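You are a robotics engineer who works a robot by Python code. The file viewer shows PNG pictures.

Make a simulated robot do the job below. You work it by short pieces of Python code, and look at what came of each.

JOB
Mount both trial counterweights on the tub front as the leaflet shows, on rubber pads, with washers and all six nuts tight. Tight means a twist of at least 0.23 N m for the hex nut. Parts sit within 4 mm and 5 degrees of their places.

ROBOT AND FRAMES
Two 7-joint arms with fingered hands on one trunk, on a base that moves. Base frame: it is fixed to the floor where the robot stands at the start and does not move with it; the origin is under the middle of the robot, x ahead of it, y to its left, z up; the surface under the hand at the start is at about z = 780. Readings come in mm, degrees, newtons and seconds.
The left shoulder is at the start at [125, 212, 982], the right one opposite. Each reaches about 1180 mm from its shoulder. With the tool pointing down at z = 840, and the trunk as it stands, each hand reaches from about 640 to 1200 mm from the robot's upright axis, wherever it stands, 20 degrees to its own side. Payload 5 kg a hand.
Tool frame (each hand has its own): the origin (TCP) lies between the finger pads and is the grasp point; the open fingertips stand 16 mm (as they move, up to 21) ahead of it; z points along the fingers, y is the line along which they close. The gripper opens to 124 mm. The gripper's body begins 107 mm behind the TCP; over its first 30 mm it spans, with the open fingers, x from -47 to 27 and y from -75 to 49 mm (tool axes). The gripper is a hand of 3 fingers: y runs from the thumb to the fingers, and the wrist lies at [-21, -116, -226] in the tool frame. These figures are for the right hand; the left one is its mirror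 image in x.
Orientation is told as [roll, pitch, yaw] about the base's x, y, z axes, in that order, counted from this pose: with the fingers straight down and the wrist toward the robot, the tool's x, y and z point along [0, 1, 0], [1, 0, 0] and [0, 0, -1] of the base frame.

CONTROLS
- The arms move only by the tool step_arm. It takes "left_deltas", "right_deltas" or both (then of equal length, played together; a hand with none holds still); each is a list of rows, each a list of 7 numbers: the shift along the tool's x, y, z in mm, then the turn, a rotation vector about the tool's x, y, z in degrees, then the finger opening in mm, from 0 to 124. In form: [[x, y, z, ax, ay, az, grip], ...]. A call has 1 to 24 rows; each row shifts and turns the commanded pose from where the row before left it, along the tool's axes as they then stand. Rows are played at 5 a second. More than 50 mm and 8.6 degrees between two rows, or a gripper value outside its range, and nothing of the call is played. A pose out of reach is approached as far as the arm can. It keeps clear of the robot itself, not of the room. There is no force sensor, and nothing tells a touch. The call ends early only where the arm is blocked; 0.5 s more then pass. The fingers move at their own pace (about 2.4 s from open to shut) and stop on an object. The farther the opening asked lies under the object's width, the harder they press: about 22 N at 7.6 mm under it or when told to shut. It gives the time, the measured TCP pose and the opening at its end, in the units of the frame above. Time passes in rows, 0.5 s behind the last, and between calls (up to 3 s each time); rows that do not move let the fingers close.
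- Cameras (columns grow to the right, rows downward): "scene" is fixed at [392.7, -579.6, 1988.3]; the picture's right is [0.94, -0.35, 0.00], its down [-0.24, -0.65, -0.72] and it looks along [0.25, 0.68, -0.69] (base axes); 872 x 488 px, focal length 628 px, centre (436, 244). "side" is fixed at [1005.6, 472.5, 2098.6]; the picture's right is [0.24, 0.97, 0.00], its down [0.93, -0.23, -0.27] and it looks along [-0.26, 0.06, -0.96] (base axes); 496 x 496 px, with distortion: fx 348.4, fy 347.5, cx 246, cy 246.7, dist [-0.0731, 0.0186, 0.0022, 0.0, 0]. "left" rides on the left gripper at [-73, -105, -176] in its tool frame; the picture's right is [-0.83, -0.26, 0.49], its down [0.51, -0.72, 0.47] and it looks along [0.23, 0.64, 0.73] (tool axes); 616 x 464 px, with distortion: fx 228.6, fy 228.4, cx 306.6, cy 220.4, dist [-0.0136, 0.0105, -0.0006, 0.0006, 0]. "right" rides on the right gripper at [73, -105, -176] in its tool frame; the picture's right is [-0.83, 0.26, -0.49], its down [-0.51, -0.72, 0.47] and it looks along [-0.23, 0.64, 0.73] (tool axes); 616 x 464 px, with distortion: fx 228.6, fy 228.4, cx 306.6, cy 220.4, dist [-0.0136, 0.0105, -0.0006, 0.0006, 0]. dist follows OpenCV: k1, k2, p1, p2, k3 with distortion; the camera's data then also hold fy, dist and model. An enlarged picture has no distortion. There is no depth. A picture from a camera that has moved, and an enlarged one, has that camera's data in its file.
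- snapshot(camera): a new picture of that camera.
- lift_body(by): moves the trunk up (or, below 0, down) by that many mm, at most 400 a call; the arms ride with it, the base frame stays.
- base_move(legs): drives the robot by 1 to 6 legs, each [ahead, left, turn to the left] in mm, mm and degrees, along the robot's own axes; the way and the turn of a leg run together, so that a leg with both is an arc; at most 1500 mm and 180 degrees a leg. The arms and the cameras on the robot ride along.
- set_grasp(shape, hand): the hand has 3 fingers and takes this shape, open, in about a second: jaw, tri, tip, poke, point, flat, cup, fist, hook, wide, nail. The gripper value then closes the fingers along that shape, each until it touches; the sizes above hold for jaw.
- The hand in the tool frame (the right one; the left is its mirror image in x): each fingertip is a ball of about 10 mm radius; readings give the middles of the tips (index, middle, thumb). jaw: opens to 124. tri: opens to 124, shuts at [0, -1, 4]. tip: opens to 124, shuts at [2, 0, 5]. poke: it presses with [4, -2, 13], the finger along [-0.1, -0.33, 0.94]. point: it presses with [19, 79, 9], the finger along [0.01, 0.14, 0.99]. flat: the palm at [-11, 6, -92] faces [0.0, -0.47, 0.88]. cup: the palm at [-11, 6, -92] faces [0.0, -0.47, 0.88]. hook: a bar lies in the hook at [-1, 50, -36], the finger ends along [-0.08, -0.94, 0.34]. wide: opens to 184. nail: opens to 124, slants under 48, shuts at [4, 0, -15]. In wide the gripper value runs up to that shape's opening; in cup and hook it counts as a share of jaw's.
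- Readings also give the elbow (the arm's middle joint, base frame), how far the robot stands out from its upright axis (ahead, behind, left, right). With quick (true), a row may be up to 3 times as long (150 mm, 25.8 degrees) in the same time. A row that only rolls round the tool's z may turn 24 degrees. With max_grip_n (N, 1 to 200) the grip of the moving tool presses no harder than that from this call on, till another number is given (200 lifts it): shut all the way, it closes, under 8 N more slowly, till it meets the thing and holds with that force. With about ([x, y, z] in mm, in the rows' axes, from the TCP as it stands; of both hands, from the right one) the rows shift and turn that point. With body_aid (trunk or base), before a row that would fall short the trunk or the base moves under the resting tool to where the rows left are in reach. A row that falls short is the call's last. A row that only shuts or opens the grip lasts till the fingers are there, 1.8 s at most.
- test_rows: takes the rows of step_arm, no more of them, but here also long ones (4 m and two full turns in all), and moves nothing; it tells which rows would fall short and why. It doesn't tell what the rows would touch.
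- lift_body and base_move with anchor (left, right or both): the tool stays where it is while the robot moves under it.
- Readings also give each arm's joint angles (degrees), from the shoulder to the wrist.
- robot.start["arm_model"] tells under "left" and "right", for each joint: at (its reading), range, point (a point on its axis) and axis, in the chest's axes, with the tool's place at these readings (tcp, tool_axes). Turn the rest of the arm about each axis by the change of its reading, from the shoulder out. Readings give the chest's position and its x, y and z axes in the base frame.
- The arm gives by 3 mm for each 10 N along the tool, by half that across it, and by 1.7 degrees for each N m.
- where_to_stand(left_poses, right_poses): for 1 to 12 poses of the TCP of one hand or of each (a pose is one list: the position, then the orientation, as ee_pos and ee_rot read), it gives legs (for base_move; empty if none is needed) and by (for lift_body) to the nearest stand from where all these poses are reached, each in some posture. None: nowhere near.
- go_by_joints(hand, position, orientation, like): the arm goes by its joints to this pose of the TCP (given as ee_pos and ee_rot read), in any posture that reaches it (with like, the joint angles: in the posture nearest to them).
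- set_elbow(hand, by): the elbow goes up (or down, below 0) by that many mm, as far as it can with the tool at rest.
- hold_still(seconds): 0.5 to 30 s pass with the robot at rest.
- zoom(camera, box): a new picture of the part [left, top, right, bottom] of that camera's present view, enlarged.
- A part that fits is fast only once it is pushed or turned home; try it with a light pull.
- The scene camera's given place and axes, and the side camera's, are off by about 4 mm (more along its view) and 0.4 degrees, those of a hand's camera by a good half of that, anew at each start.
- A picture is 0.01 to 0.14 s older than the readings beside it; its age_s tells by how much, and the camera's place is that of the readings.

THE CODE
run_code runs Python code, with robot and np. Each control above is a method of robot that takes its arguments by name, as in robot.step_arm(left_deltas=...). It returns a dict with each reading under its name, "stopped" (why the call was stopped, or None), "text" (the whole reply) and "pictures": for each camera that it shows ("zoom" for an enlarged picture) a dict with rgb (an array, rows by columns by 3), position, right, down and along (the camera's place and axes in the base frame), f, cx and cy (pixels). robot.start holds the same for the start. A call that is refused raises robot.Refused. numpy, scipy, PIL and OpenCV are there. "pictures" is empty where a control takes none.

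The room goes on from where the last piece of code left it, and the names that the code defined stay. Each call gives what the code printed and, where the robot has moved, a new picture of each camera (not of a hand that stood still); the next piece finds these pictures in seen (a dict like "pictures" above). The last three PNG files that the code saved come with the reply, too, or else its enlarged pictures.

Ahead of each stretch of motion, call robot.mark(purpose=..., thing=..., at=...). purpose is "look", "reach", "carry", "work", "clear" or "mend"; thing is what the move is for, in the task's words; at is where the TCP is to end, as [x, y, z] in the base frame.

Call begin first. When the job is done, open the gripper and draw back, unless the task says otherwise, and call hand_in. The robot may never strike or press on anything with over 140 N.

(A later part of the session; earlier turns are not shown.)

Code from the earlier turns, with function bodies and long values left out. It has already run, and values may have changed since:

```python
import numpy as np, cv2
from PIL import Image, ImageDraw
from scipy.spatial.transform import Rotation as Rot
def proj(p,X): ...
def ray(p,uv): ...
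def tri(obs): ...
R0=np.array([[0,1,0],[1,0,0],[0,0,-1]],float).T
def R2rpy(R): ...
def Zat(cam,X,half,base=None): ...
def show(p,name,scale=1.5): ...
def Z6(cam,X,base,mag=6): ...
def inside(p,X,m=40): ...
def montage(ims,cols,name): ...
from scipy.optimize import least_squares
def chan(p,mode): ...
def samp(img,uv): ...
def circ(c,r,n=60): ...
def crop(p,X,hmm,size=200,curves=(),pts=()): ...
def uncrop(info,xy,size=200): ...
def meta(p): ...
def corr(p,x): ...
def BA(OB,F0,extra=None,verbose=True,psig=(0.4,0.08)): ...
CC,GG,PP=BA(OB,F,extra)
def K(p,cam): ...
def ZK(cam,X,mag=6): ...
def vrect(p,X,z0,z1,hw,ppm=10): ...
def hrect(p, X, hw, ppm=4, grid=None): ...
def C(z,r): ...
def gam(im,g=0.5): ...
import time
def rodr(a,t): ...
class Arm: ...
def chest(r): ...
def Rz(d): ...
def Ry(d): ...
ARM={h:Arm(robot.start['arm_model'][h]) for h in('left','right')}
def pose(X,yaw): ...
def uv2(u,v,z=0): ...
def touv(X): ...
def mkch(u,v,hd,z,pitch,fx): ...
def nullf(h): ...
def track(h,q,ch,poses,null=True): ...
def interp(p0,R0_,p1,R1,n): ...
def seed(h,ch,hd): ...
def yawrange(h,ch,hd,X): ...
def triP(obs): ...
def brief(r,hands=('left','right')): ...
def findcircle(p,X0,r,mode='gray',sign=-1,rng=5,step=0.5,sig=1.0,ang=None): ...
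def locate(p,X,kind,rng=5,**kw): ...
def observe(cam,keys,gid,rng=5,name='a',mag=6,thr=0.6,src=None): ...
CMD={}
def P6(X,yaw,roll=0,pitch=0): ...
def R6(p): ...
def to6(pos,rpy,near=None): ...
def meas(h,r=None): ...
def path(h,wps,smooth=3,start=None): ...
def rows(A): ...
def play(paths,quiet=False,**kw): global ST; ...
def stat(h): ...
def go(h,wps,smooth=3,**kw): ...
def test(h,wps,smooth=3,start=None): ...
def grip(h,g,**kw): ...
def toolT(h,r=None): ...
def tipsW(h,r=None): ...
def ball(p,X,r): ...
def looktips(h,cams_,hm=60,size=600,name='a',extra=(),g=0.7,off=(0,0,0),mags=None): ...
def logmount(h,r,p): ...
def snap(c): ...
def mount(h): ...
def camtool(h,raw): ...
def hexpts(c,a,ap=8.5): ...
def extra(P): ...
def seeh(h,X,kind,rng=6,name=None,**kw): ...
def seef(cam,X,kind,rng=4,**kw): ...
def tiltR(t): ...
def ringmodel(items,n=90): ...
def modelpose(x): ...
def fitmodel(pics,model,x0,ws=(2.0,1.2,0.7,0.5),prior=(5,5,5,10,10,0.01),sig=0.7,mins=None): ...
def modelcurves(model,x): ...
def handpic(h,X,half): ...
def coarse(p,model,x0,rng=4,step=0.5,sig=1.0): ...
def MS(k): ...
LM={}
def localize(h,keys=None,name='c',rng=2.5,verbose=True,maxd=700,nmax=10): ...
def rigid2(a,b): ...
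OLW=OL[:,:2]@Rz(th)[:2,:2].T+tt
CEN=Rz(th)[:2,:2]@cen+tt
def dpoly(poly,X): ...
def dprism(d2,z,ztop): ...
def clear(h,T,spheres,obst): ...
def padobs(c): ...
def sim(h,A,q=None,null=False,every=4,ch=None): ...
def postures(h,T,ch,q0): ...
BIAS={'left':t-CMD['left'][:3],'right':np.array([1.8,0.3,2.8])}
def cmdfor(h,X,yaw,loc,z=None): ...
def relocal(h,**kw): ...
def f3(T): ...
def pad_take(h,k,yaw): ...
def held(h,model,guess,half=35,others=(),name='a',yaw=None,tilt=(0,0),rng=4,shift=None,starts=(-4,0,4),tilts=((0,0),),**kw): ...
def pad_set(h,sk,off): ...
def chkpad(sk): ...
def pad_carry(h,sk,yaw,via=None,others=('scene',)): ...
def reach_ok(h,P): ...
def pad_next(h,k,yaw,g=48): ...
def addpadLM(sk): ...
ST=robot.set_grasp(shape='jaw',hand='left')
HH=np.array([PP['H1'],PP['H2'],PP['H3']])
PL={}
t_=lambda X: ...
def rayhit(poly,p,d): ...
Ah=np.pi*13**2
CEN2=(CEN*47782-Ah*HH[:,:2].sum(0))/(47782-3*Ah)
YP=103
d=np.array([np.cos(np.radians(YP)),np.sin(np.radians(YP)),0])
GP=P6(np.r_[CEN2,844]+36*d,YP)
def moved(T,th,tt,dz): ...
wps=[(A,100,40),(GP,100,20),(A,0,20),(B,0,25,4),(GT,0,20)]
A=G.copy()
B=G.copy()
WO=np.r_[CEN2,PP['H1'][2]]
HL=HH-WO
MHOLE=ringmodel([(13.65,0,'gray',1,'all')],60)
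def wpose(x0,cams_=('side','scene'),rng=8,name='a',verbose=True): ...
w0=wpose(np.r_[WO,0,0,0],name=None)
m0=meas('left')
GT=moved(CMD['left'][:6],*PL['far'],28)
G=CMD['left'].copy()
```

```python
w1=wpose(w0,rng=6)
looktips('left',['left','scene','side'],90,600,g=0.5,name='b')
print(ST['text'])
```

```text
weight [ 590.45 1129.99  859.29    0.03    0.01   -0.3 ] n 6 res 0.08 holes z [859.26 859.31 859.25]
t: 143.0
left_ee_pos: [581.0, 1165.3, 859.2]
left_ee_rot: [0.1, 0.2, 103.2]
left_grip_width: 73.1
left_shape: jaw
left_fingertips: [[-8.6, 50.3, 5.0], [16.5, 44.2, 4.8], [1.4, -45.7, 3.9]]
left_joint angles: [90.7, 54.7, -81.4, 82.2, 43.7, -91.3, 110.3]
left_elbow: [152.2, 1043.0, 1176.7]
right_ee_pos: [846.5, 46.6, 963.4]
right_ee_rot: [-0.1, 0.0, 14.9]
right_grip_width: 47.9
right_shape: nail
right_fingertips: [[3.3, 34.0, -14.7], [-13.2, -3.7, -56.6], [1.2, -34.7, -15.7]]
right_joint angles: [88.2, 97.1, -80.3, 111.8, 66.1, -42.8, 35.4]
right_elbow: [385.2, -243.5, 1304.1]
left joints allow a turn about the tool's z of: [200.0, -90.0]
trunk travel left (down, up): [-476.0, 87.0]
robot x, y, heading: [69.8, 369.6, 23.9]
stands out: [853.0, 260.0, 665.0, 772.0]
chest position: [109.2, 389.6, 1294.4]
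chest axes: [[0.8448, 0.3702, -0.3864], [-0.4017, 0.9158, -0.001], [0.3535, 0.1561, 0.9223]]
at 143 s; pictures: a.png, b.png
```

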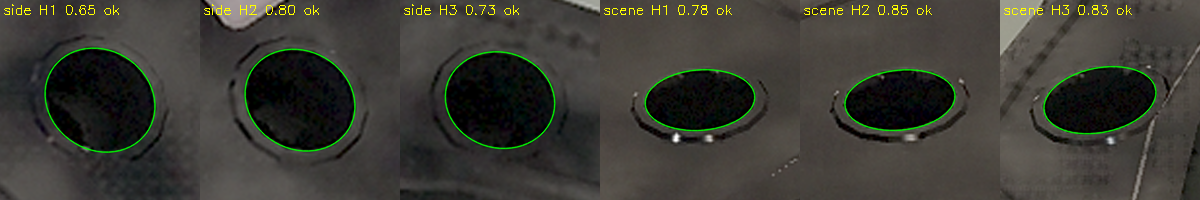

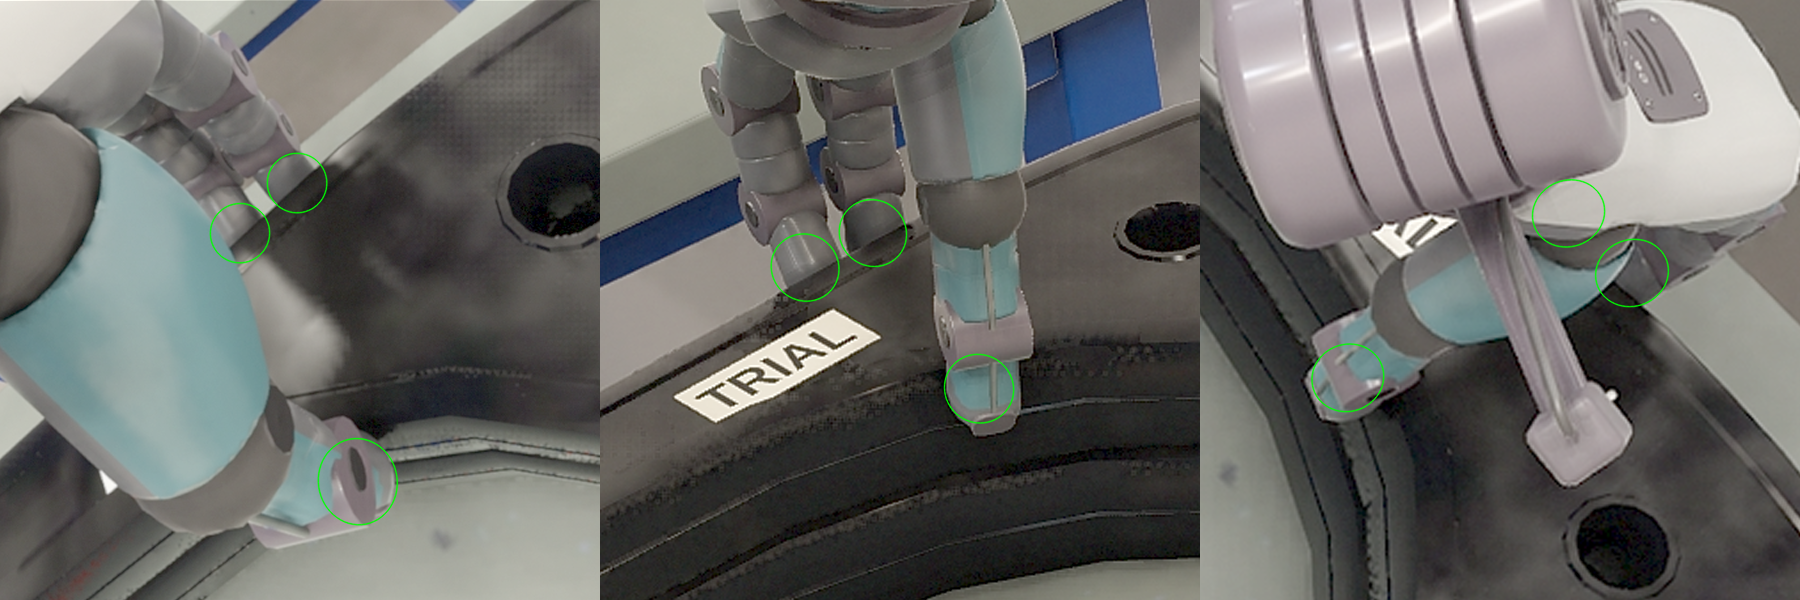

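```python
def setHoleLM(x):
    for i in range(3): LM['H%d'%(i+1)]=(x[:3]+modelpose(x)@HL[i],MHOLE,22)
setHoleLM(w1)
t0,R0_,d=localize('left',keys=['H1','H2','H3'],name=None)
G=CMD['left'].copy(); G[2]-=20; G[:2]+=[2.5,1.0]
robot.mark(purpose='mend',thing='trial counterweight',at=f3(G))
grip('left',90)
t1,R1_,d=localize('left',keys=['H1','H2','H3'],name=None)
go('left',[(G,90,8)],smooth=2)
t2,R2_,d=localize('left',keys=['H1','H2','H3'],name=None)
grip('left',0,max_grip_n=200)
for i in range(3):
    ST=robot.hold_still(seconds=0.6); stat('left')
t3,R3_,d=localize('left',keys=['H1','H2','H3'],name=None)
w2=wpose(w1,rng=4)
```

```text
localize left shift [0. 0. 0.] +- [0.8 0.8 0.8] {} tool [ 580.08 1167.5   859.47] -cmd [-0.9   2.85 -1.83]
t 144.5 left at [ 580.3  1165.5   859.5    -0.19   -0.05  103.2 ] err [-0.68  0.85 -1.8  -0.19 -0.05  0.2 ] grip 94.4 tips [[-8.0, 57.5, 4.8], [16.6, 54.4, 4.9], [0.3, -56.4, 3.8]] q [90.6, 54.7, -81.3, 82.1, 43.7, -91.1, 110.2] elbow [152.8, 1042.8, 1174.8]
localize left shift [ 3.06 -1.65 -0.56] +- [0.18 0.42 0.7 ] {'H2': 0.3} tool [ 583.52 1164.09  859.04] -cmd [ 2.53 -0.57 -2.26]
t 145.8 left at [ 583.9  1165.2   842.4    -0.29   -0.07  103.2 ] err [ 0.42 -0.45  1.1  -0.29 -0.07  0.2 ] grip 93.1 tips [[-8.9, 54.7, 4.6], [16.6, 54.4, 4.9], [0.3, -56.4, 3.8]] q [90.8, 53.9, -83.1, 80.7, 43.9, -89.5, 111.0] elbow [163.1, 1041.4, 1174.2]
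localize left shift [ 3.09 -0.84 -0.52] +- [0.19 0.44 0.68] {'H2': 0.3} tool [ 586.75 1164.65  841.45] -cmd [ 3.26 -1.    0.15]
t 147.3 left at [ 583.6  1165.2   842.3    -0.19   -0.05  103.2 ] err [ 0.12 -0.45  1.   -0.19 -0.05  0.2 ] grip 78.1 tips [[-7.8, 51.5, 5.8], [16.5, 45.1, 4.9], [0.3, -47.6, 3.8]] q [90.7, 53.9, -83.1, 80.7, 43.8, -89.5, 111.0] elbow [163.1, 1041.4, 1174.2]
t 147.9 left at [ 583.4  1165.2   842.3    -0.24    0.15  103.1 ] err [-0.08 -0.45  1.   -0.24  0.15  0.1 ] grip 75.7 tips [[-9.4, 52.5, 4.8], [16.5, 45.1, 4.9], [-0.5, -45.8, 4.1]] q [90.7, 53.9, -83.1, 80.7, 43.8, -89.5, 111.0] elbow [163.1, 1041.4, 1174.2]
t 148.5 left at [ 583.5  1165.2   842.3    -0.24    0.15  103.1 ] err [ 0.02 -0.45  1.   -0.24  0.15  0.1 ] grip 75.7 tips [[-9.4, 52.5, 4.8], [16.5, 45.1, 4.9], [-0.5, -45.8, 4.1]] q [90.7, 53.9, -83.1, 80.7, 43.8, -89.5, 111.0] elbow [163.1, 1041.4, 1174.2]
t 149.1 left at [ 583.5  1165.2   842.3    -0.24    0.15  103.1 ] err [ 0.02 -0.45  1.   -0.24  0.15  0.1 ] grip 75.7 tips [[-9.4, 52.5, 4.8], [16.5, 45.1, 4.9], [-0.5, -45.8, 4.1]] q [90.7, 53.9, -83.1, 80.7, 43.8, -89.5, 111.0] elbow [163.1, 1041.4, 1174.2]
localize left shift [ 2.91 -1.02 -0.58] +- [0.19 0.45 0.68] {'H2': 0.3} tool [ 586.16 1164.6   841.21] -cmd [ 2.68 -1.06 -0.09]
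weight [ 590.46 1129.79  859.49   -0.05    0.03   -0.26] n 6 res 0.2 holes z [859.42 859.42 859.71]
at 149 s; pictures: scene, left, side, a.png
```

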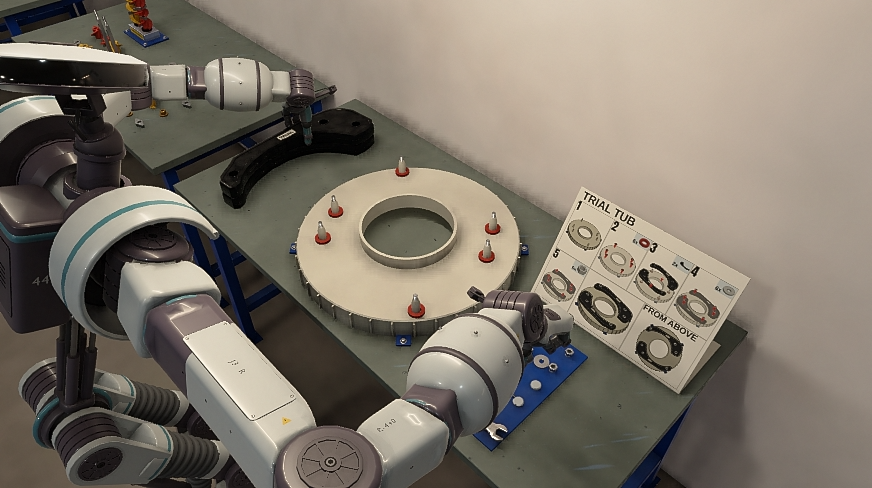

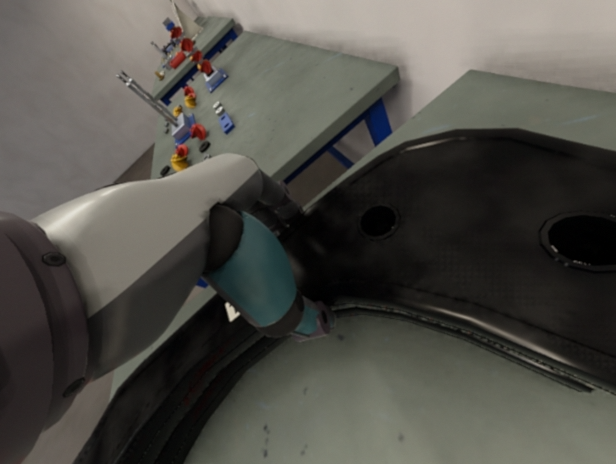

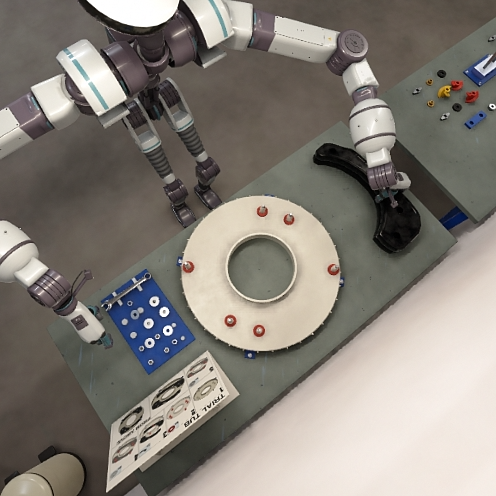

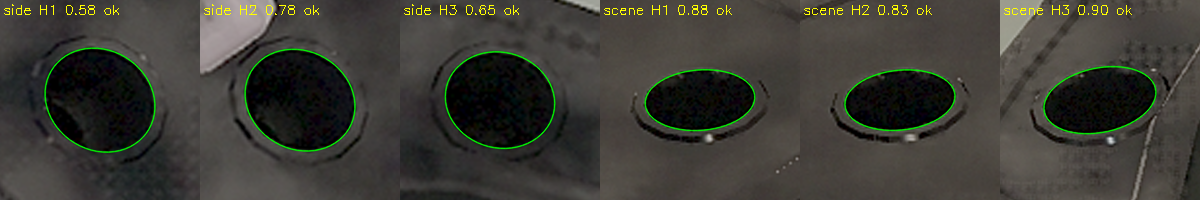

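```python
robot.mark(purpose='carry',thing='trial counterweight',at=f3(GT))
G=CMD['left'].copy(); G[2]+=10
go('left',[(G,0,2.5)],smooth=1)
w3=wpose(w2+[0,0,3,0,0,0],rng=9)
```

```text
t 150.1 left at [ 584.   1166.3   843.3    -0.26    0.25  103.2 ] err [ 0.52  0.65 -8.   -0.26  0.25  0.2 ] grip 75.2 tips [[-7.9, 50.8, 6.4], [15.9, 44.6, 4.8], [0.3, -46.6, 4.0]] q [90.9, 53.9, -82.9, 80.8, 43.9, -90.0, 110.8] elbow [163.1, 1041.4, 1174.2]
weight [ 590.56 1130.    859.4     0.04    0.03   -0.28] n 6 res 0.14 holes z [859.3  859.39 859.44]
at 150 s; pictures: scene, side, a.png
```

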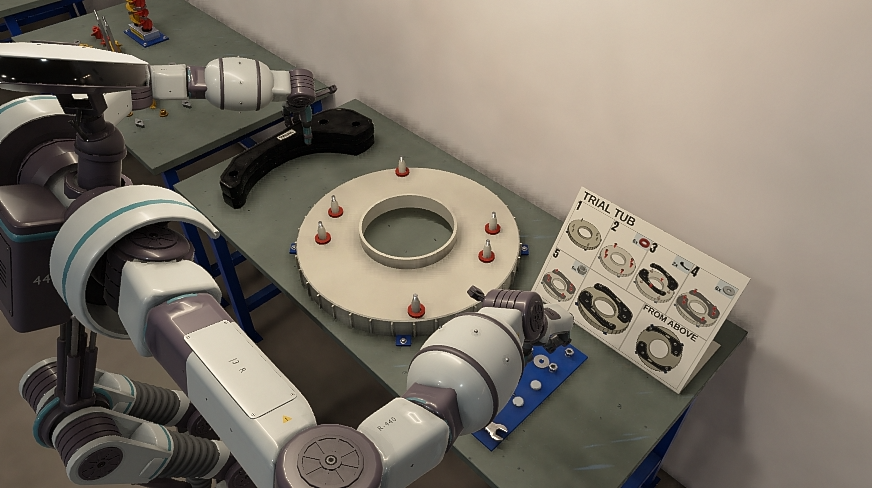

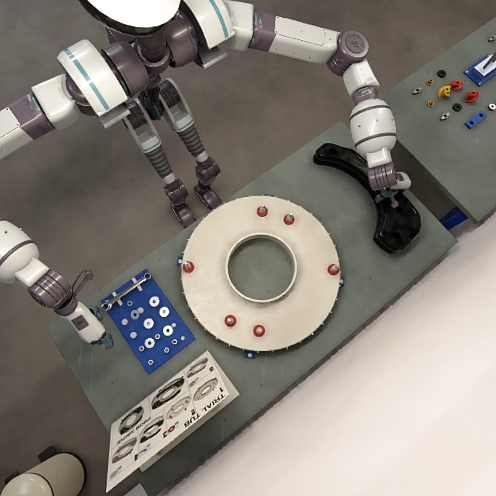

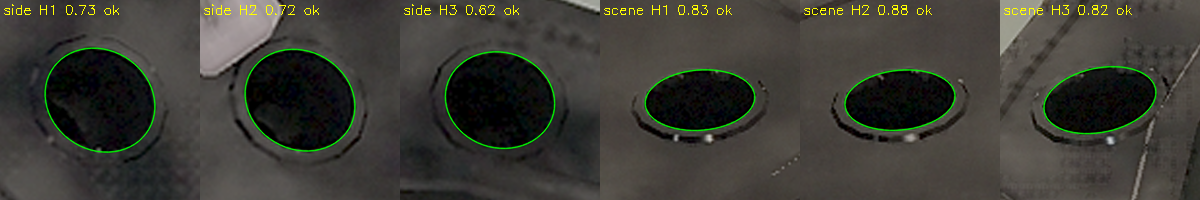

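```python
for i in range(2):
    G=CMD['left'].copy(); G[2]+=2.5
    go('left',[(G,0,1.3)],smooth=1)
    print(ST['chest position'])
    w3=wpose(w3,rng=6)
    if w3[2]>860.3 or meas('left')[2]>848: break
```

```text
t 150.6 left at [ 583.9  1166.2   843.6    -0.26    0.25  103.2 ] err [  0.42   0.55 -10.2   -0.26   0.25   0.2 ] grip 75.2 tips [[-7.9, 50.8, 6.4], [15.9, 44.6, 4.8], [0.1, -46.1, 3.9]] q [90.8, 53.9, -82.9, 80.9, 43.9, -90.0, 110.7] elbow [163.1, 1041.4, 1174.2]
[109.6, 389.2, 1293.2]
weight [ 590.45 1129.82  859.5     0.01    0.06   -0.25] n 6 res 0.19 holes z [859.33 859.44 859.73]
t 151.1 left at [ 584.6  1164.9   843.4    -0.26    0.25  103.2 ] err [  1.12  -0.75 -12.9   -0.26   0.25   0.2 ] grip 75.1 tips [[-7.9, 50.8, 6.4], [15.9, 44.6, 4.8], [0.6, -46.0, 3.7]] q [90.9, 54.0, -82.8, 81.0, 43.9, -90.1, 110.7] elbow [158.4, 1040.4, 1172.7]
[109.8, 389.5, 1293.2]
weight [ 590.46 1129.82  859.47   -0.03    0.05   -0.24] n 6 res 0.2 holes z [859.31 859.38 859.74]
at 151 s; pictures: scene, side, a.png
```

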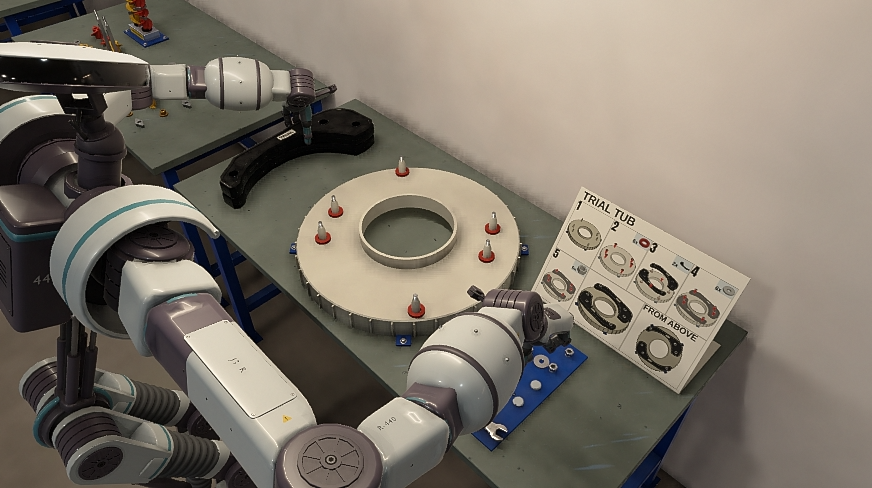

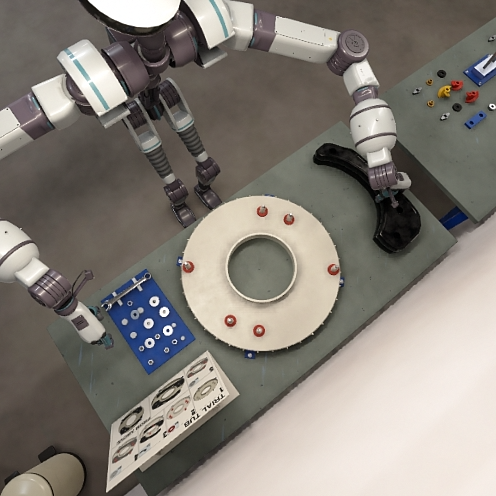

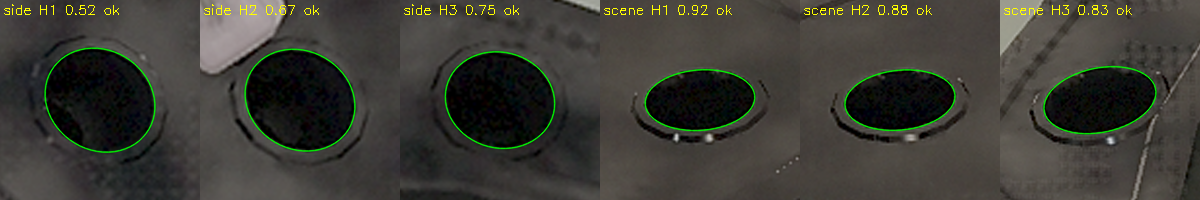

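```python
import re,ast
def truecmd(h,prec=False):
    def q(dx):
        r=robot.test_rows(**{h+'_deltas':[[float(dx[0]),float(dx[1]),float(dx[2]),0,0,0,float(CMD[h][6])]]})
        return np.array(ast.literal_eval(re.search(r'\(base frame\): (\[\[.*\]\])',r['text']).group(1))),r
    R=R6(CMD[h]); ft=np.array(ST[h+'_fingertips']); est=[]
    for k in (range(5) if prec else [0]):
        dw=np.ones(3)*k*0.2; T,r=q(R.T@dw); est.append((T-ft@R.T).mean(0)-dw)
    return np.mean(est,0)
for h in ('left','right'): print(h,truecmd(h,True),CMD[h],meas(h))
print(robot.test_rows(left_deltas=[[0,0,0,0,0,0,0]]))
```

```text
left [ 583.76 1165.8   855.03] [ 583.48 1165.65  856.3     0.      0.    103.      0.  ] [ 584.6  1164.9   843.4    -0.26    0.25  103.2 ]
right [844.4   45.78 961.6 ] [843.8   45.79 960.     0.     0.    15.    47.  ] [847.5   47.8  962.8   -0.1   -0.03  14.9 ]
{'stopped': None, 'text': 'every row is in reach\nleft fingertips at the last pose, as now bent (base frame): [[580.0, 1217.0, 849.0], [558.0, 1206.0, 850.0], [593.0, 1121.0, 851.0]]', 'every row is in reach': '', 'left fingertips at the last pose, as now bent (base frame)': [[580.0, 1217.0, 849.0], [558.0, 1206.0, 850.0], [593.0, 1121.0, 851.0]], 'pictures': {}}
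at 151 s; pictures: scene, side
```

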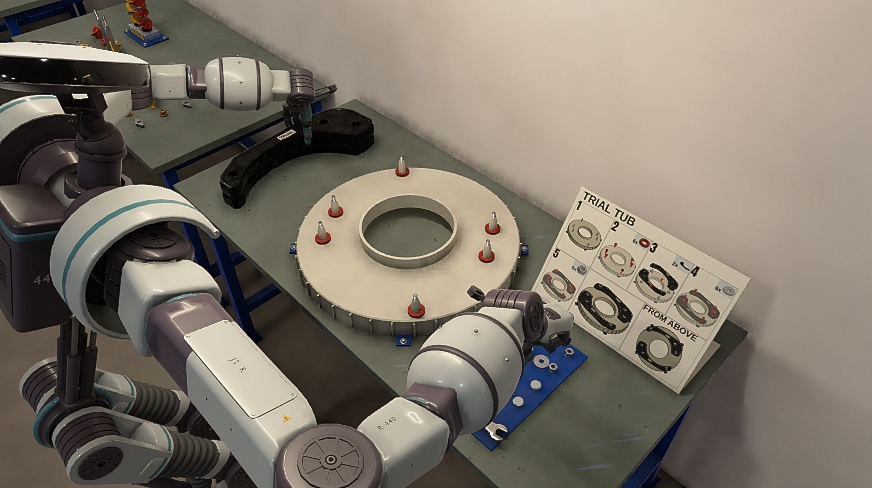

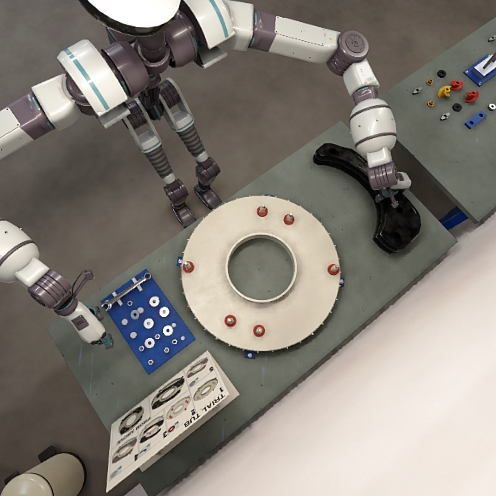

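```python
for i in range(4):
    G=CMD['left'].copy(); G[2]+=3
    go('left',[(G,0,1.5)],smooth=1)
    w3=wpose(w3,rng=6)
    if w3[2]>860.3 or meas('left')[2]>847: break
```

```text
t 151.8 left at [ 582.2  1165.9   847.7    -0.26    0.25  103.2 ] err [ -1.28   0.25 -11.6   -0.26   0.25   0.2 ] grip 74.4 tips [[-7.9, 50.8, 6.4], [15.9, 44.6, 4.8], [0.6, -46.0, 3.7]] q [91.0, 54.2, -82.6, 81.3, 44.0, -90.4, 110.6] elbow [158.1, 1044.4, 1174.8]
weight [ 590.48 1129.78  859.51   -0.01    0.08   -0.23] n 6 res 0.23 holes z [859.29 859.41 859.84]
at 152 s; pictures: scene, left, side, a.png
```

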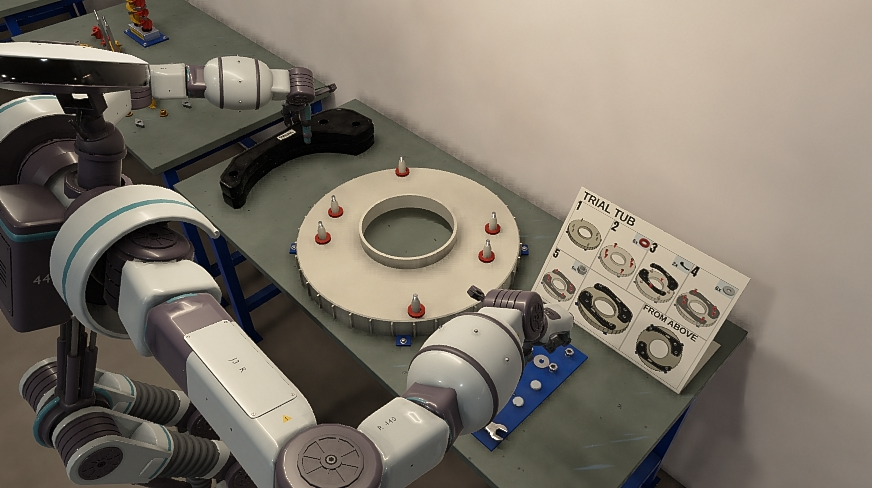

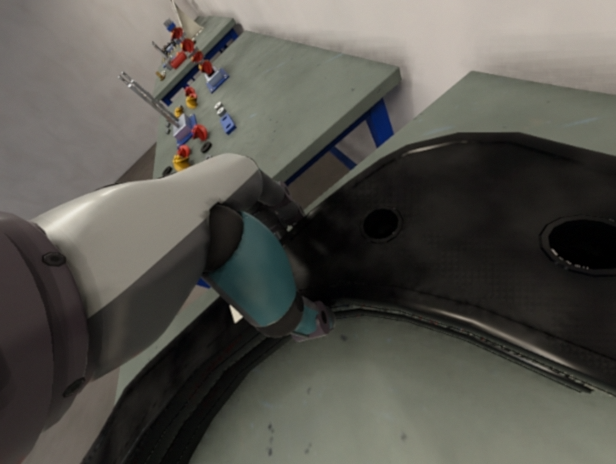

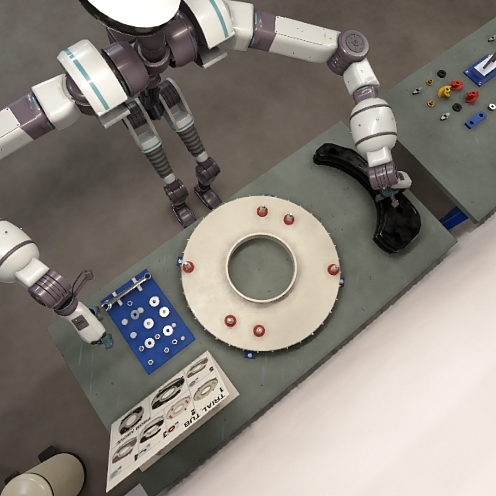

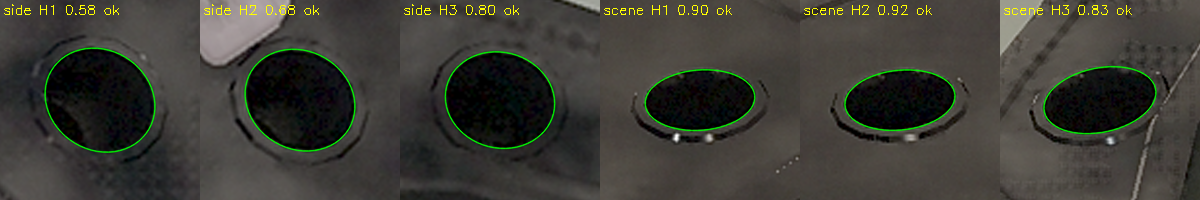

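```python
A=CMD['left'].copy(); A[2]=849
B=A.copy(); B[2]=905
robot.mark(purpose='clear',thing='trial counterweight',at=f3(B))
go('left',[(A,0,5),(A,100,5,8,3),(B,110,20)],smooth=2)
WT=wpose(w3,rng=4,name=None)
ch=chest(ST)
print('knees',tri([(K(snap('scene'),'scene'),(237,468)),(K(snap('side'),'side'),(178,188))]))
# outline in the weight frame
OLL=OLW-WO[:2]
for i,pt in enumerate(OLL): print(i,pt.round(0),round(np.degrees(np.arctan2(*(OLL[(i+1)%len(OLL)]-pt)[::-1]))),end=' | ')
```

```text
t 154.7 left at [ 584.5  1164.5   903.7    -0.1    -0.02  103.3 ] err [ 1.02 -1.15 -1.3  -0.1  -0.02  0.3 ] grip 113.2 tips [[-8.0, 68.7, 3.4], [16.3, 65.1, 5.3], [1.2, -66.6, 4.0]] q [94.3, 55.6, -81.4, 84.0, 45.4, -94.1, 108.9] elbow [152.7, 1049.6, 1196.9]
weight [ 590.49 1129.78  859.53   -0.      0.06   -0.24] n 6 res 0.18 holes z [859.37 859.46 859.77]
knees (array([169.65, 320.3 , 460.61]), array([10.2, 10.2]))
0 [220. -18.] 83 | 1 [223.   6.] 118 | 2 [202.  46.] 119 | 3 [180.  86.] 142 | 4 [151. 109.] 164 | 5 [114. 119.] -173 | 6 [ 83. 115.] -162 | 7 [32. 98.] -153 | 8 [-11.  76.] -151 | 9 [-79.  39.] -150 | 10 [-149.   -1.] -153 | 11 [-206.  -31.] -143 | 12 [-227.  -47.] -117 | 13 [-245.  -81.] -122 | 14 [-273. -127.] -101 | 15 [-278. -150.] -61 | 16 [-255. -192.] 3 | 17 [-238. -191.] 44 | 18 [-224. -178.] 76 | 19 [-218. -153.] 63 | 20 [-201. -120.] 53 | 21 [-171.  -81.] 41 | 22 [-124.  -40.] 25 | 23 [-64. -12.] 13 | 24 [-14.  -1.] -1 | 25 [36. -2.] -15 | 26 [ 67. -10.] -31 | 27 [103. -31.] -35 | 28 [147. -62.] 20 | 29 [179. -50.] 32 | 30 [201. -37.] 44 |
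at 155 s; pictures: scene, left, side, 691_zoom.png, 692_zoom.png, 693_zoom.png
```

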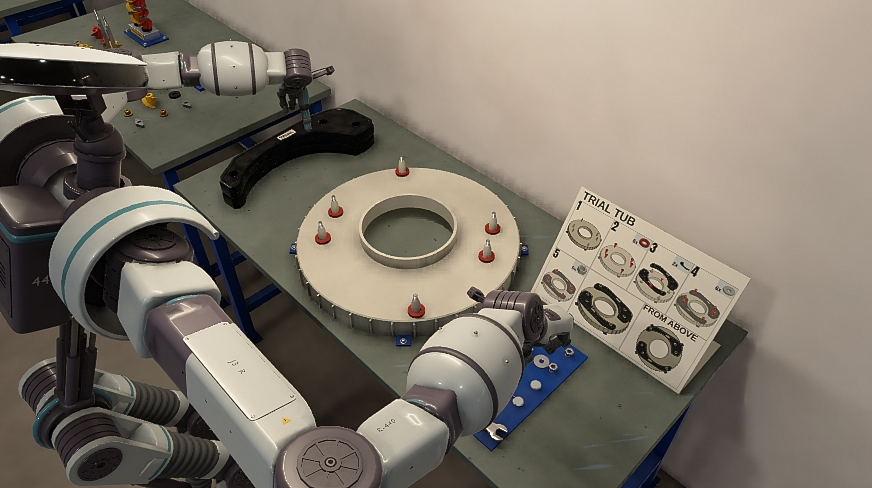

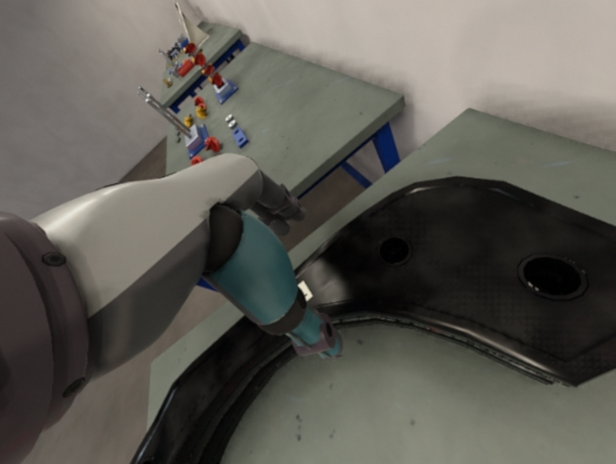

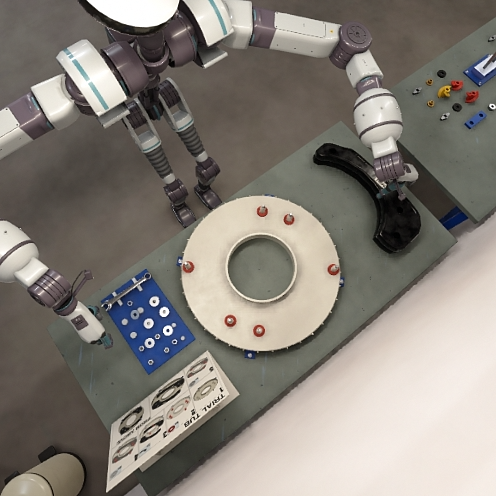

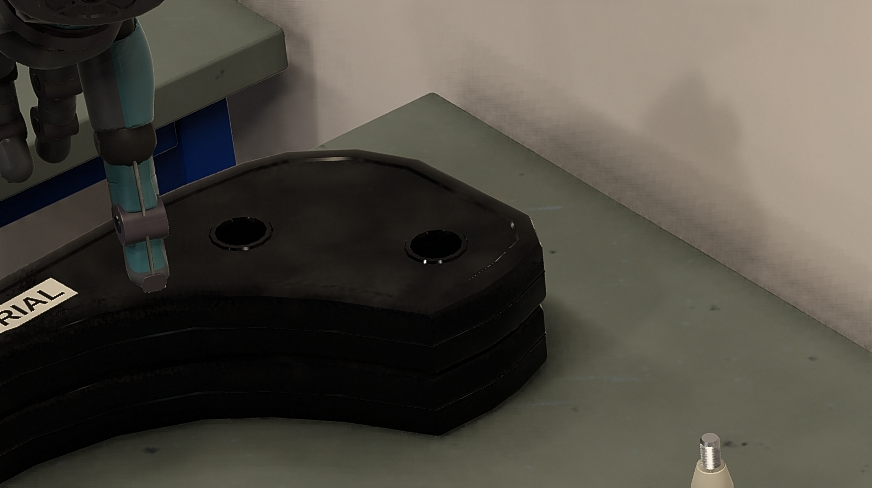

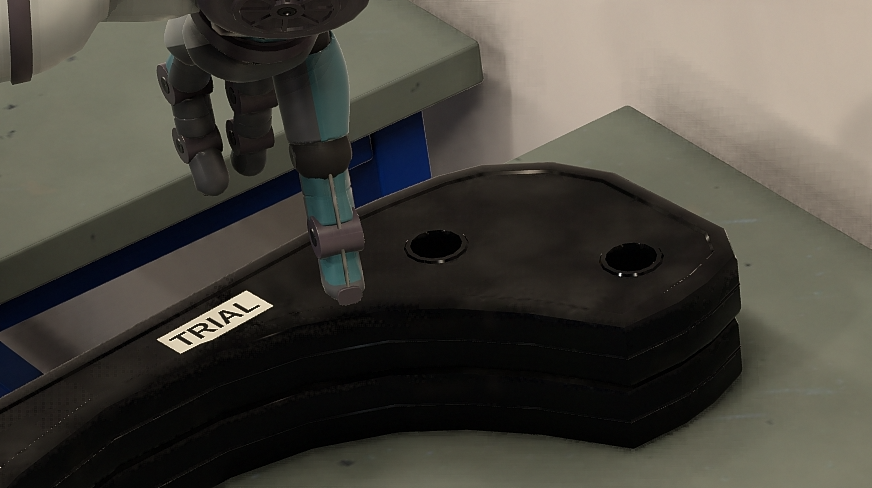

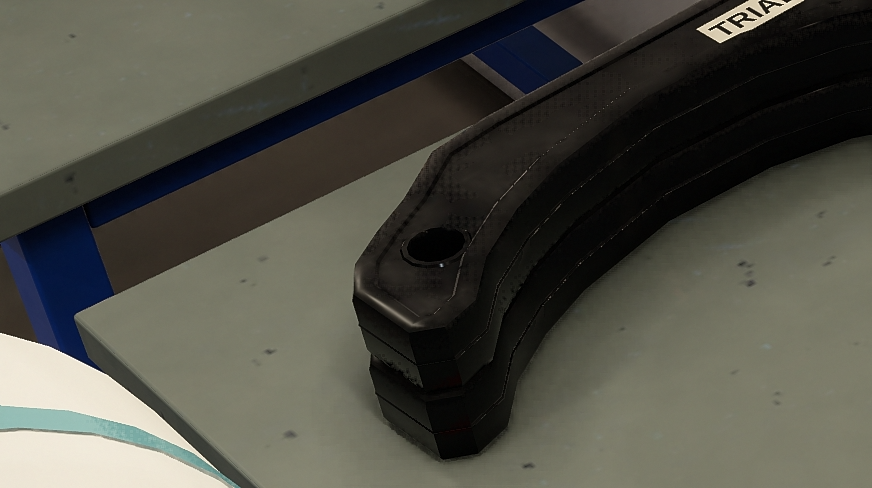

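```python
from scipy.optimize import linprog
MU=0.82
def grasp_at(c,ang):
    d=np.array([np.cos(np.radians(ang)),np.sin(np.radians(ang))]); x=np.array([-d[1],d[0]])
    hits=[]
    for o in(-12,0,12):
        hs=rayhit(OLL,c+x*o,d); neg=[h_ for h_ in hs if h_[0]<0]; pos=[h_ for h_ in hs if h_[0]>0]
        if not neg or not pos or len(neg)%2==0: return None
        hits.append((neg[-1],pos[0]))
    al=lambda a:abs((a-(ang+90)+90)%180-90)
    amax=max(al(h_[i][1]) for h_ in hits for i in(0,1))
    pin=c+d*hits[1][0][0]; pout=c+d*hits[1][1][0]
    a_in=np.mean([al(h_[0][1]) for h_ in hits]); a_out=np.mean([al(h_[1][1]) for h_ in hits])
    cap=lambda a:22*np.sqrt(max(0,(MU*np.cos(np.radians(a)))**2-np.sin(np.radians(a))**2))
    return dict(c=(pin+pout)/2,ang=ang,w=np.linalg.norm(pout-pin),pts=[pin,pout],cap=[cap(a_in),cap(a_out)],al=(round(a_in),round(a_out)),amax=amax)
def maxW(g1,g2,com=(0,0)):
    P=np.array(g1['pts']+g2['pts'])-com; cap=g1['cap']+g2['cap']
    s=linprog(-np.ones(4),A_eq=P.T,b_eq=[0,0],bounds=[(-c_,c_) for c_ in cap]); return -s.fun,s.x
BIG=[];THIN=[]
for c in [(x,y) for x in range(50,181,10) for y in (0,15,30,45,60)]:
    for ang in range(30,96,5):
        g=grasp_at(np.array(c,float),ang)
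        if g and g['amax']<26 and g['w']<160 and np.linalg.norm(g['c']-c)<9: BIG.append(g)
for c in [(x,y) for x in range(-240,-59,10) for y in range(-130,40,10)]:
    for ang in range(105,170,5):
        g=grasp_at(np.array(c,float),ang)
        if g and g['amax']<20 and np.linalg.norm(g['c']-c)<6: THIN.append(g)
print(len(BIG),len(THIN))
def pick(gs,key):
    o={}
    for g in gs:
        k=key(g)
        if k not in o or sum(g['cap'])>sum(o[k]['cap']): o[k]=g
    return list(o.values())
BIG=pick(BIG,lambda g:(round(g['c'][0]/12),round(g['c'][1]/15))); THIN=pick(THIN,lambda g:round(g['c'][0]/15))
res_=[]
for b in BIG:
    best=max(THIN,key=lambda t_:maxW(b,t_)[0]); W,f=maxW(b,best)
    print('big',b['c'].round(0),b['ang'],round(b['w']),b['al'],'| thin',best['c'].round(0),best['ang'],round(best['w']),best['al'],'W',round(W,1),f.round(1),'dist',round(np.linalg.norm(b['c']-best['c'])), [ (int(t_['c'][0]),round(maxW(b,t_)[0])) for t_ in sorted(THIN,key=lambda g:g['c'][0])][1::2])
```

```text
73 140
big [50. 49.] 90 110 (15, 18) | thin [-236. -123.] 150 60 (3, 2) W 41.9 [16.6 15.7 17.2 -7.7] dist 333 [(-228, 41), (-196, 39), (-168, 38), (-131, 35), (-111, 36), (-79, 36)]
big [59. 51.] 85 116 (10, 23) | thin [-217.  -92.] 145 60 (2, 6) W 42.7 [17.4 14.2 17.2 -6. ] dist 311 [(-228, 42), (-196, 42), (-168, 40), (-131, 38), (-111, 38), (-79, 38)]
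big [71. 52.] 85 123 (15, 20) | thin [-217.  -92.] 145 60 (2, 6) W 44.7 [16.5 15.3 17.7 -4.8] dist 322 [(-228, 44), (-196, 43), (-168, 41), (-131, 38), (-111, 39), (-79, 39)]
big [80. 50.] 85 131 (20, 16) | thin [-217.  -92.] 145 60 (2, 6) W 45.4 [15.1 16.3 17.6 -3.6] dist 330 [(-228, 44), (-196, 43), (-168, 41), (-131, 38), (-111, 39), (-79, 39)]
big [102.  50.] 70 141 (11, 4) | thin [-217.  -92.] 145 60 (2, 6) W 52.8 [17.3 17.9 13.7  3.9] dist 349 [(-228, 51), (-196, 52), (-168, 49), (-131, 45), (-111, 45), (-79, 44)]
big [88. 53.] 75 135 (11, 15) | thin [-217.  -92.] 145 60 (2, 6) W 49.2 [17.3 16.4 16.4 -0.9] dist 338 [(-228, 48), (-196, 47), (-168, 45), (-131, 42), (-111, 42), (-79, 42)]
big [110.  46.] 70 143 (11, 4) | thin [-197.  -64.] 130 63 (9, 3) W 56.3 [17.3 17.9 17.1  4.1] dist 326 [(-228, 51), (-196, 56), (-168, 53), (-131, 48), (-111, 48), (-79, 46)]
big [97. 53.] 65 139 (7, 9) | thin [-217.  -92.] 145 60 (2, 6) W 52.4 [17.7 17.5 16.   1.3] dist 346 [(-228, 51), (-196, 50), (-168, 46), (-131, 43), (-111, 43), (-79, 42)]
big [125.  38.] 55 143 (4, 3) | thin [-168.  -42.] 125 55 (6, 8) W 62.6 [17.9 17.6 17.8  9.3] dist 304 [(-228, 48), (-196, 58), (-168, 63), (-131, 54), (-111, 52), (-79, 48)]
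big [132.  34.] 60 142 (2, 8) | thin [-168.  -42.] 125 55 (6, 8) W 63.5 [18.  17.6 14.  13.9] dist 310 [(-228, 44), (-196, 58), (-168, 63), (-131, 59), (-111, 57), (-79, 52)]
big [127.  38.] 65 144 (7, 12) | thin [-168.  -42.] 125 55 (6, 8) W 61.5 [17.7 17.1 16.8  9.9] dist 306 [(-228, 46), (-196, 57), (-168, 61), (-131, 56), (-111, 54), (-79, 51)]
big [149.  14.] 45 129 (11, 16) | thin [-119.  -12.] 115 48 (0, 5) W 64.6 [14.1 14.6 18.  17.9] dist 269 [(-228, 29), (-196, 42), (-168, 48), (-131, 63), (-111, 64), (-79, 56)]
big [140.  29.] 65 143 (9, 13) | thin [-143.  -25.] 120 48 (9, 2) W 66.1 [17.5 16.  17.5 15.1] dist 287 [(-228, 40), (-196, 54), (-168, 61), (-131, 64), (-111, 60), (-79, 55)]
big [160.  -0.] 40 120 (15, 12) | thin [-119.  -12.] 115 48 (0, 5) W 59.1 [ 6.4 17.1 17.7 17.9] dist 279 [(-228, 24), (-196, 35), (-168, 40), (-131, 54), (-111, 59), (-79, 56)]
big [155.   9.] 50 126 (5, 21) | thin [-111.   -7.] 115 48 (0, 5) W 61.5 [12.4 13.2 18.  17.9] dist 267 [(-228, 27), (-196, 38), (-168, 43), (-131, 56), (-111, 61), (-79, 57)]
big [164.  -5.] 40 117 (15, 12) | thin [-111.   -7.] 115 48 (0, 5) W 57.5 [ 5.8 15.8 18.  17.9] dist 275 [(-228, 23), (-196, 33), (-168, 38), (-131, 51), (-111, 58), (-79, 55)]
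at 155 s; pictures: none, as the robot has not moved
```

```python
def spheres(h,q,ch):
    P,R,pts,axs=ARM[h].fk(q,ch); s=1 if h=='right' else -1
    sh,el,wr=pts[1],pts[3],pts[5]; out=[]
    a3=axs[2]*np.sign(axs[2]@(el-sh)); a5=axs[4]*np.sign(axs[4]@(wr-el))
    for d_ in (150,230,310,390): out.append((sh+a3*d_,58,'upper'))
    for o in(-25,25): out.append((el+axs[3]*o,68,'elbow'))
    L=(wr-el)@a5; base=wr-a5*L
    for f,r in((0.25,60),(0.48,80),(0.58,82),(0.82,52)): out.append((base+a5*L*f,r,'fore'))
    for o in(-22,22): out.append((wr+axs[5]*o,58,'wrist'))
    for x,y,z,r,nm in [(-21,-75,-172,42,'hand'),(-15,-35,-130,40,'hand'),(-8,10,-105,36,'hand'),(73,-105,-176,24,'cam'),(35,-95,-180,16,'cam')]:
        out.append((P+R@[s*x,y,z],r,nm))
    return out
ims=[]
for cam,box in [('side',[230,0,440,210]),('scene',[60,0,400,190])]:
    p=K(robot.zoom(camera=cam,box=box)['pictures']['zoom'],cam); im=p['rgb'].copy()
    for X,r,nm in spheres('left',ST['left_joint angles'],chest(ST)):
        cv2.polylines(im,[np.round((proj(p,ball(p,X,r))-0.5)*16).astype(np.int32)],True,(0,255,0),1,cv2.LINE_AA,4)
    ims.append(cv2.resize(im,None,fx=1.5,fy=1.5,interpolation=cv2.INTER_CUBIC))
Image.fromarray(ims[0]).save('a.png'); Image.fromarray(ims[1]).save('b.png')
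```

```text
at 155 s; pictures: a.png, b.png
```

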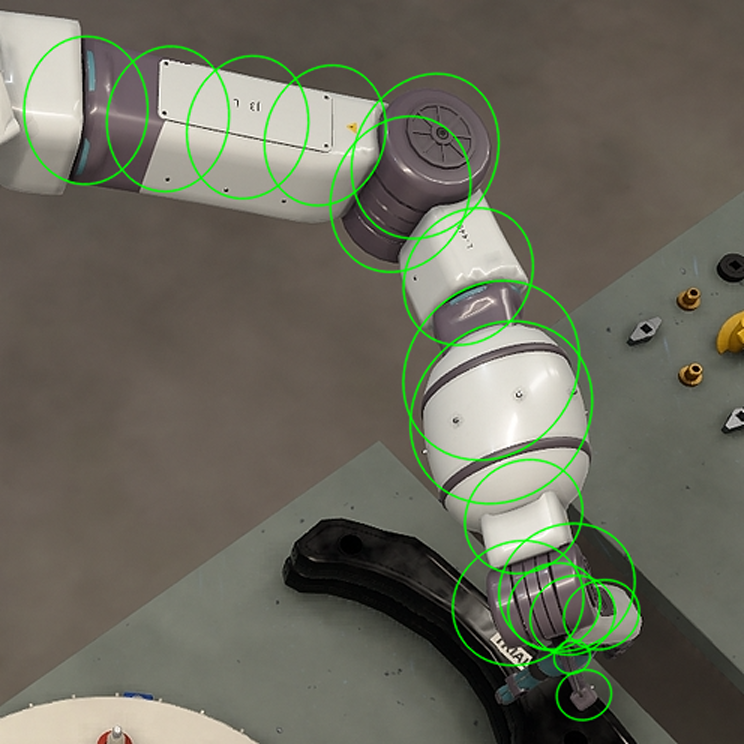

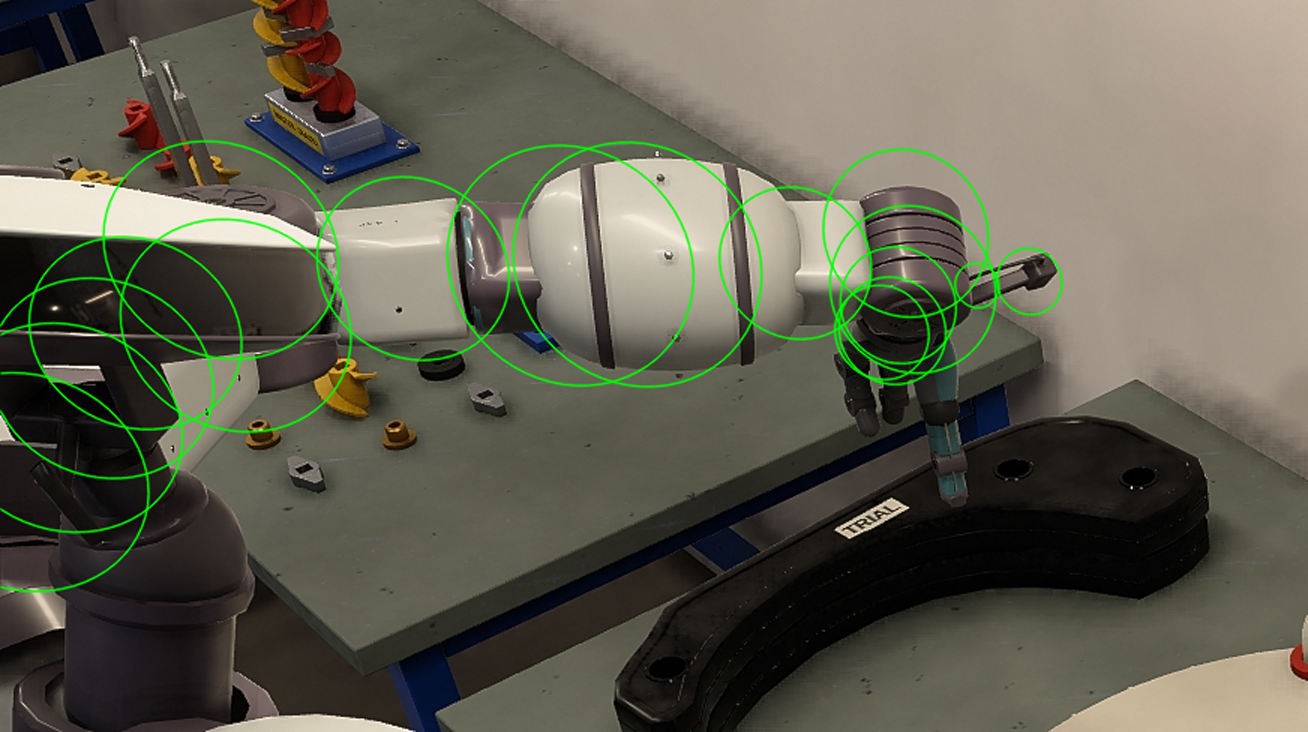

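```python
def spheres(h,q,ch):
    P,R,pts,axs=ARM[h].fk(q,ch); s=1 if h=='right' else -1
    sh,el,wr=pts[1],pts[3],pts[5]; out=[]
    a3=axs[2]*np.sign(axs[2]@(el-sh)); a5=axs[4]*np.sign(axs[4]@(wr-el))
    for d_ in (150,230,310,390): out.append((sh+a3*d_,58,'upper'))
    for o in(-25,25): out.append((el+axs[3]*o,62,'elbow'))
    L=(wr-el)@a5; base=wr-a5*L
    for f,r in((0.25,58),(0.42,48),(0.57,74),(0.69,74),(0.86,48)): out.append((base+a5*L*f,r,'fore'))
    for o in(-18,18): out.append((wr+axs[5]*o,52,'wrist'))
    for x,y,z,r,nm in [(-21,-75,-172,42,'hand'),(-15,-35,-130,40,'hand'),(-8,10,-105,36,'hand'),(73,-105,-176,22,'cam'),(35,-95,-180,14,'cam')]:
        out.append((P+R@[s*x,y,z],r,nm))
    return out
def armgap(ql,qr,ch):
    a=spheres('left',ql,ch); b=spheres('right',qr,ch)
    D=np.linalg.norm(np.array([s[0] for s in a])[:,None]-np.array([s[0] for s in b])[None],axis=2)-np.array([s[1] for s in a])[:,None]-np.array([s[1] for s in b])[None]
    i,j=np.unravel_index(D.argmin(),D.shape); return D[i,j],a[i][2],b[j][2]
def R2p6(pos,R,near):
    return to6(pos,R2rpy(R),near)
def gdef(h,c,ang,roll,zc=-21,zb=4.5):
    """grip in the weight frame; roll>0 leans the wrist toward the tool's +x"""
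    R=Rz(ang)@R0@Rot.from_euler('y',-roll,degrees=True).as_matrix()
    return dict(R=R,t=np.r_[c,zc]-R@[2 if h=='left' else -2,0,zb],ang=ang)
def hpose(g,x):
    Rw=modelpose(x); return R2p6(x[:3]+Rw@g['t'],Rw@g['R'],g['ang']+x[5])
def wtarget(nm):
    th,tt=PL[nm]; return np.r_[Rz(th)[:2,:2]@WO[:2]+tt,887.4,0,0,th]
def wpath(x0,x1,n=10,zc=950,bulge=(0,0)):
    out=[x0.copy()]
    for s in np.linspace(0,1,n+1):
        x=x0+(x1-x0)*s; x[2]=zc; x[:2]+=np.array(bulge)*4*s*(1-s); out.append(x)
    return out+[x1.copy()]
QSEED={'left':np.array([90,60,-85,110,35,-75,80.]),'right':np.array([90,70,-85,110,35,-60,60.])}
def reachq(h,T,ch,hd,q=None):
    s=1 if h=='left' else -1
    p=ch[0]+Rz(hd)@[620,s*300,0]; p[2]=950; S=P6(p,hd)
    q=QSEED[h].copy() if q is None else q
    for a in [S]*3+list(np.linspace(S,T,8)): q,ep,er,pts=ARM[h].ik(a[:3],R6(a),q,ch)
    return q,ep
def evalplan(G,xs,u,v,hd,verbose=False,z=1293,pitch=22.8,fx=42):
    ch=mkch(u,v,hd,z,pitch,fx); Q={}
    for h in G:
        Q[h],ep=reachq(h,hpose(G[h],xs[0]),ch,hd)
        if ep>2: return -ep,0,None
    gm=1e9; jm=1e9; q0=dict(Q)
    for x in xs:
        for h in G:
            T=hpose(G[h],x); Q[h],ep,er,pts=ARM[h].ik(T[:3],R6(T),Q[h],ch)
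            if ep>2 or er>1: return -ep-er,0,None
            m=np.minimum(Q[h]-ARM[h].rng[:,0],ARM[h].rng[:,1]-Q[h]); m[3]=min((ARM[h].rng[3,1]-Q[h][3])*2,Q[h][3]-25); jm=min(jm,m.min())
        g=armgap(Q['left'],Q['right'],ch); gm=min(gm,g[0])
        if verbose: print(x[[0,1,2,5]].round(0),'L',Q['left'].round(0),'R',Q['right'].round(0),round(g[0]),g[1:], [round(ARM[h].fk(Q[h],ch)[2][3][2]) for h in G])
    return round(jm),round(gm),q0
CB=np.array([139.,28.]); CT=np.array([-140.,-23.])
t0=time.time()
GF={'right':gdef('right',CB,57,-12),'left':gdef('left',CT,120,12)}
xs=wpath(WT,wtarget('far'),6)
for hd in (10,24,40):
    for u in (260,340):
        print(hd,u,[(v,evalplan(GF,xs,u,v,hd)[:2]) for v in (400,500,600,700)])
print(time.time()-t0)
```

```text
10 260 [(400, (np.float64(-100.31040912388178), 0)), (500, (np.float64(-34.536678893245394), 0)), (600, (np.float64(-21.757491910255684), 0)), (700, (np.float64(-52.851002765685436), 0))]
10 340 [(400, (np.float64(-32.241724338545836), 0)), (500, (np.float64(-15.197457024064425), 0)), (600, (np.float64(-43.525357530043095), 0)), (700, (np.float64(-53.967148799500386), 0))]
24 260 [(400, (3, 78)), (500, (4, 78)), (600, (np.float64(-23.693807998188642), 0)), (700, (np.float64(-26.753008845385676), 0))]
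24 340 [(400, (2, 78)), (500, (np.float64(-6.866925104293812), 0)), (600, (np.float64(-24.159468766355022), 0)), (700, (np.float64(-54.49032039702897), 0))]
40 260 [(400, (5, 78)), (500, (3, 78)), (600, (np.float64(-21.929179396205992), 0)), (700, (np.float64(-24.34453411403645), 0))]
40 340 [(400, (3, 78)), (500, (2, 78)), (600, (np.float64(-23.783492125893044), 0)), (700, (np.float64(-53.1258570164885), 0))]
2.0027856826782227
at 155 s; pictures: none, as the robot has not moved
```

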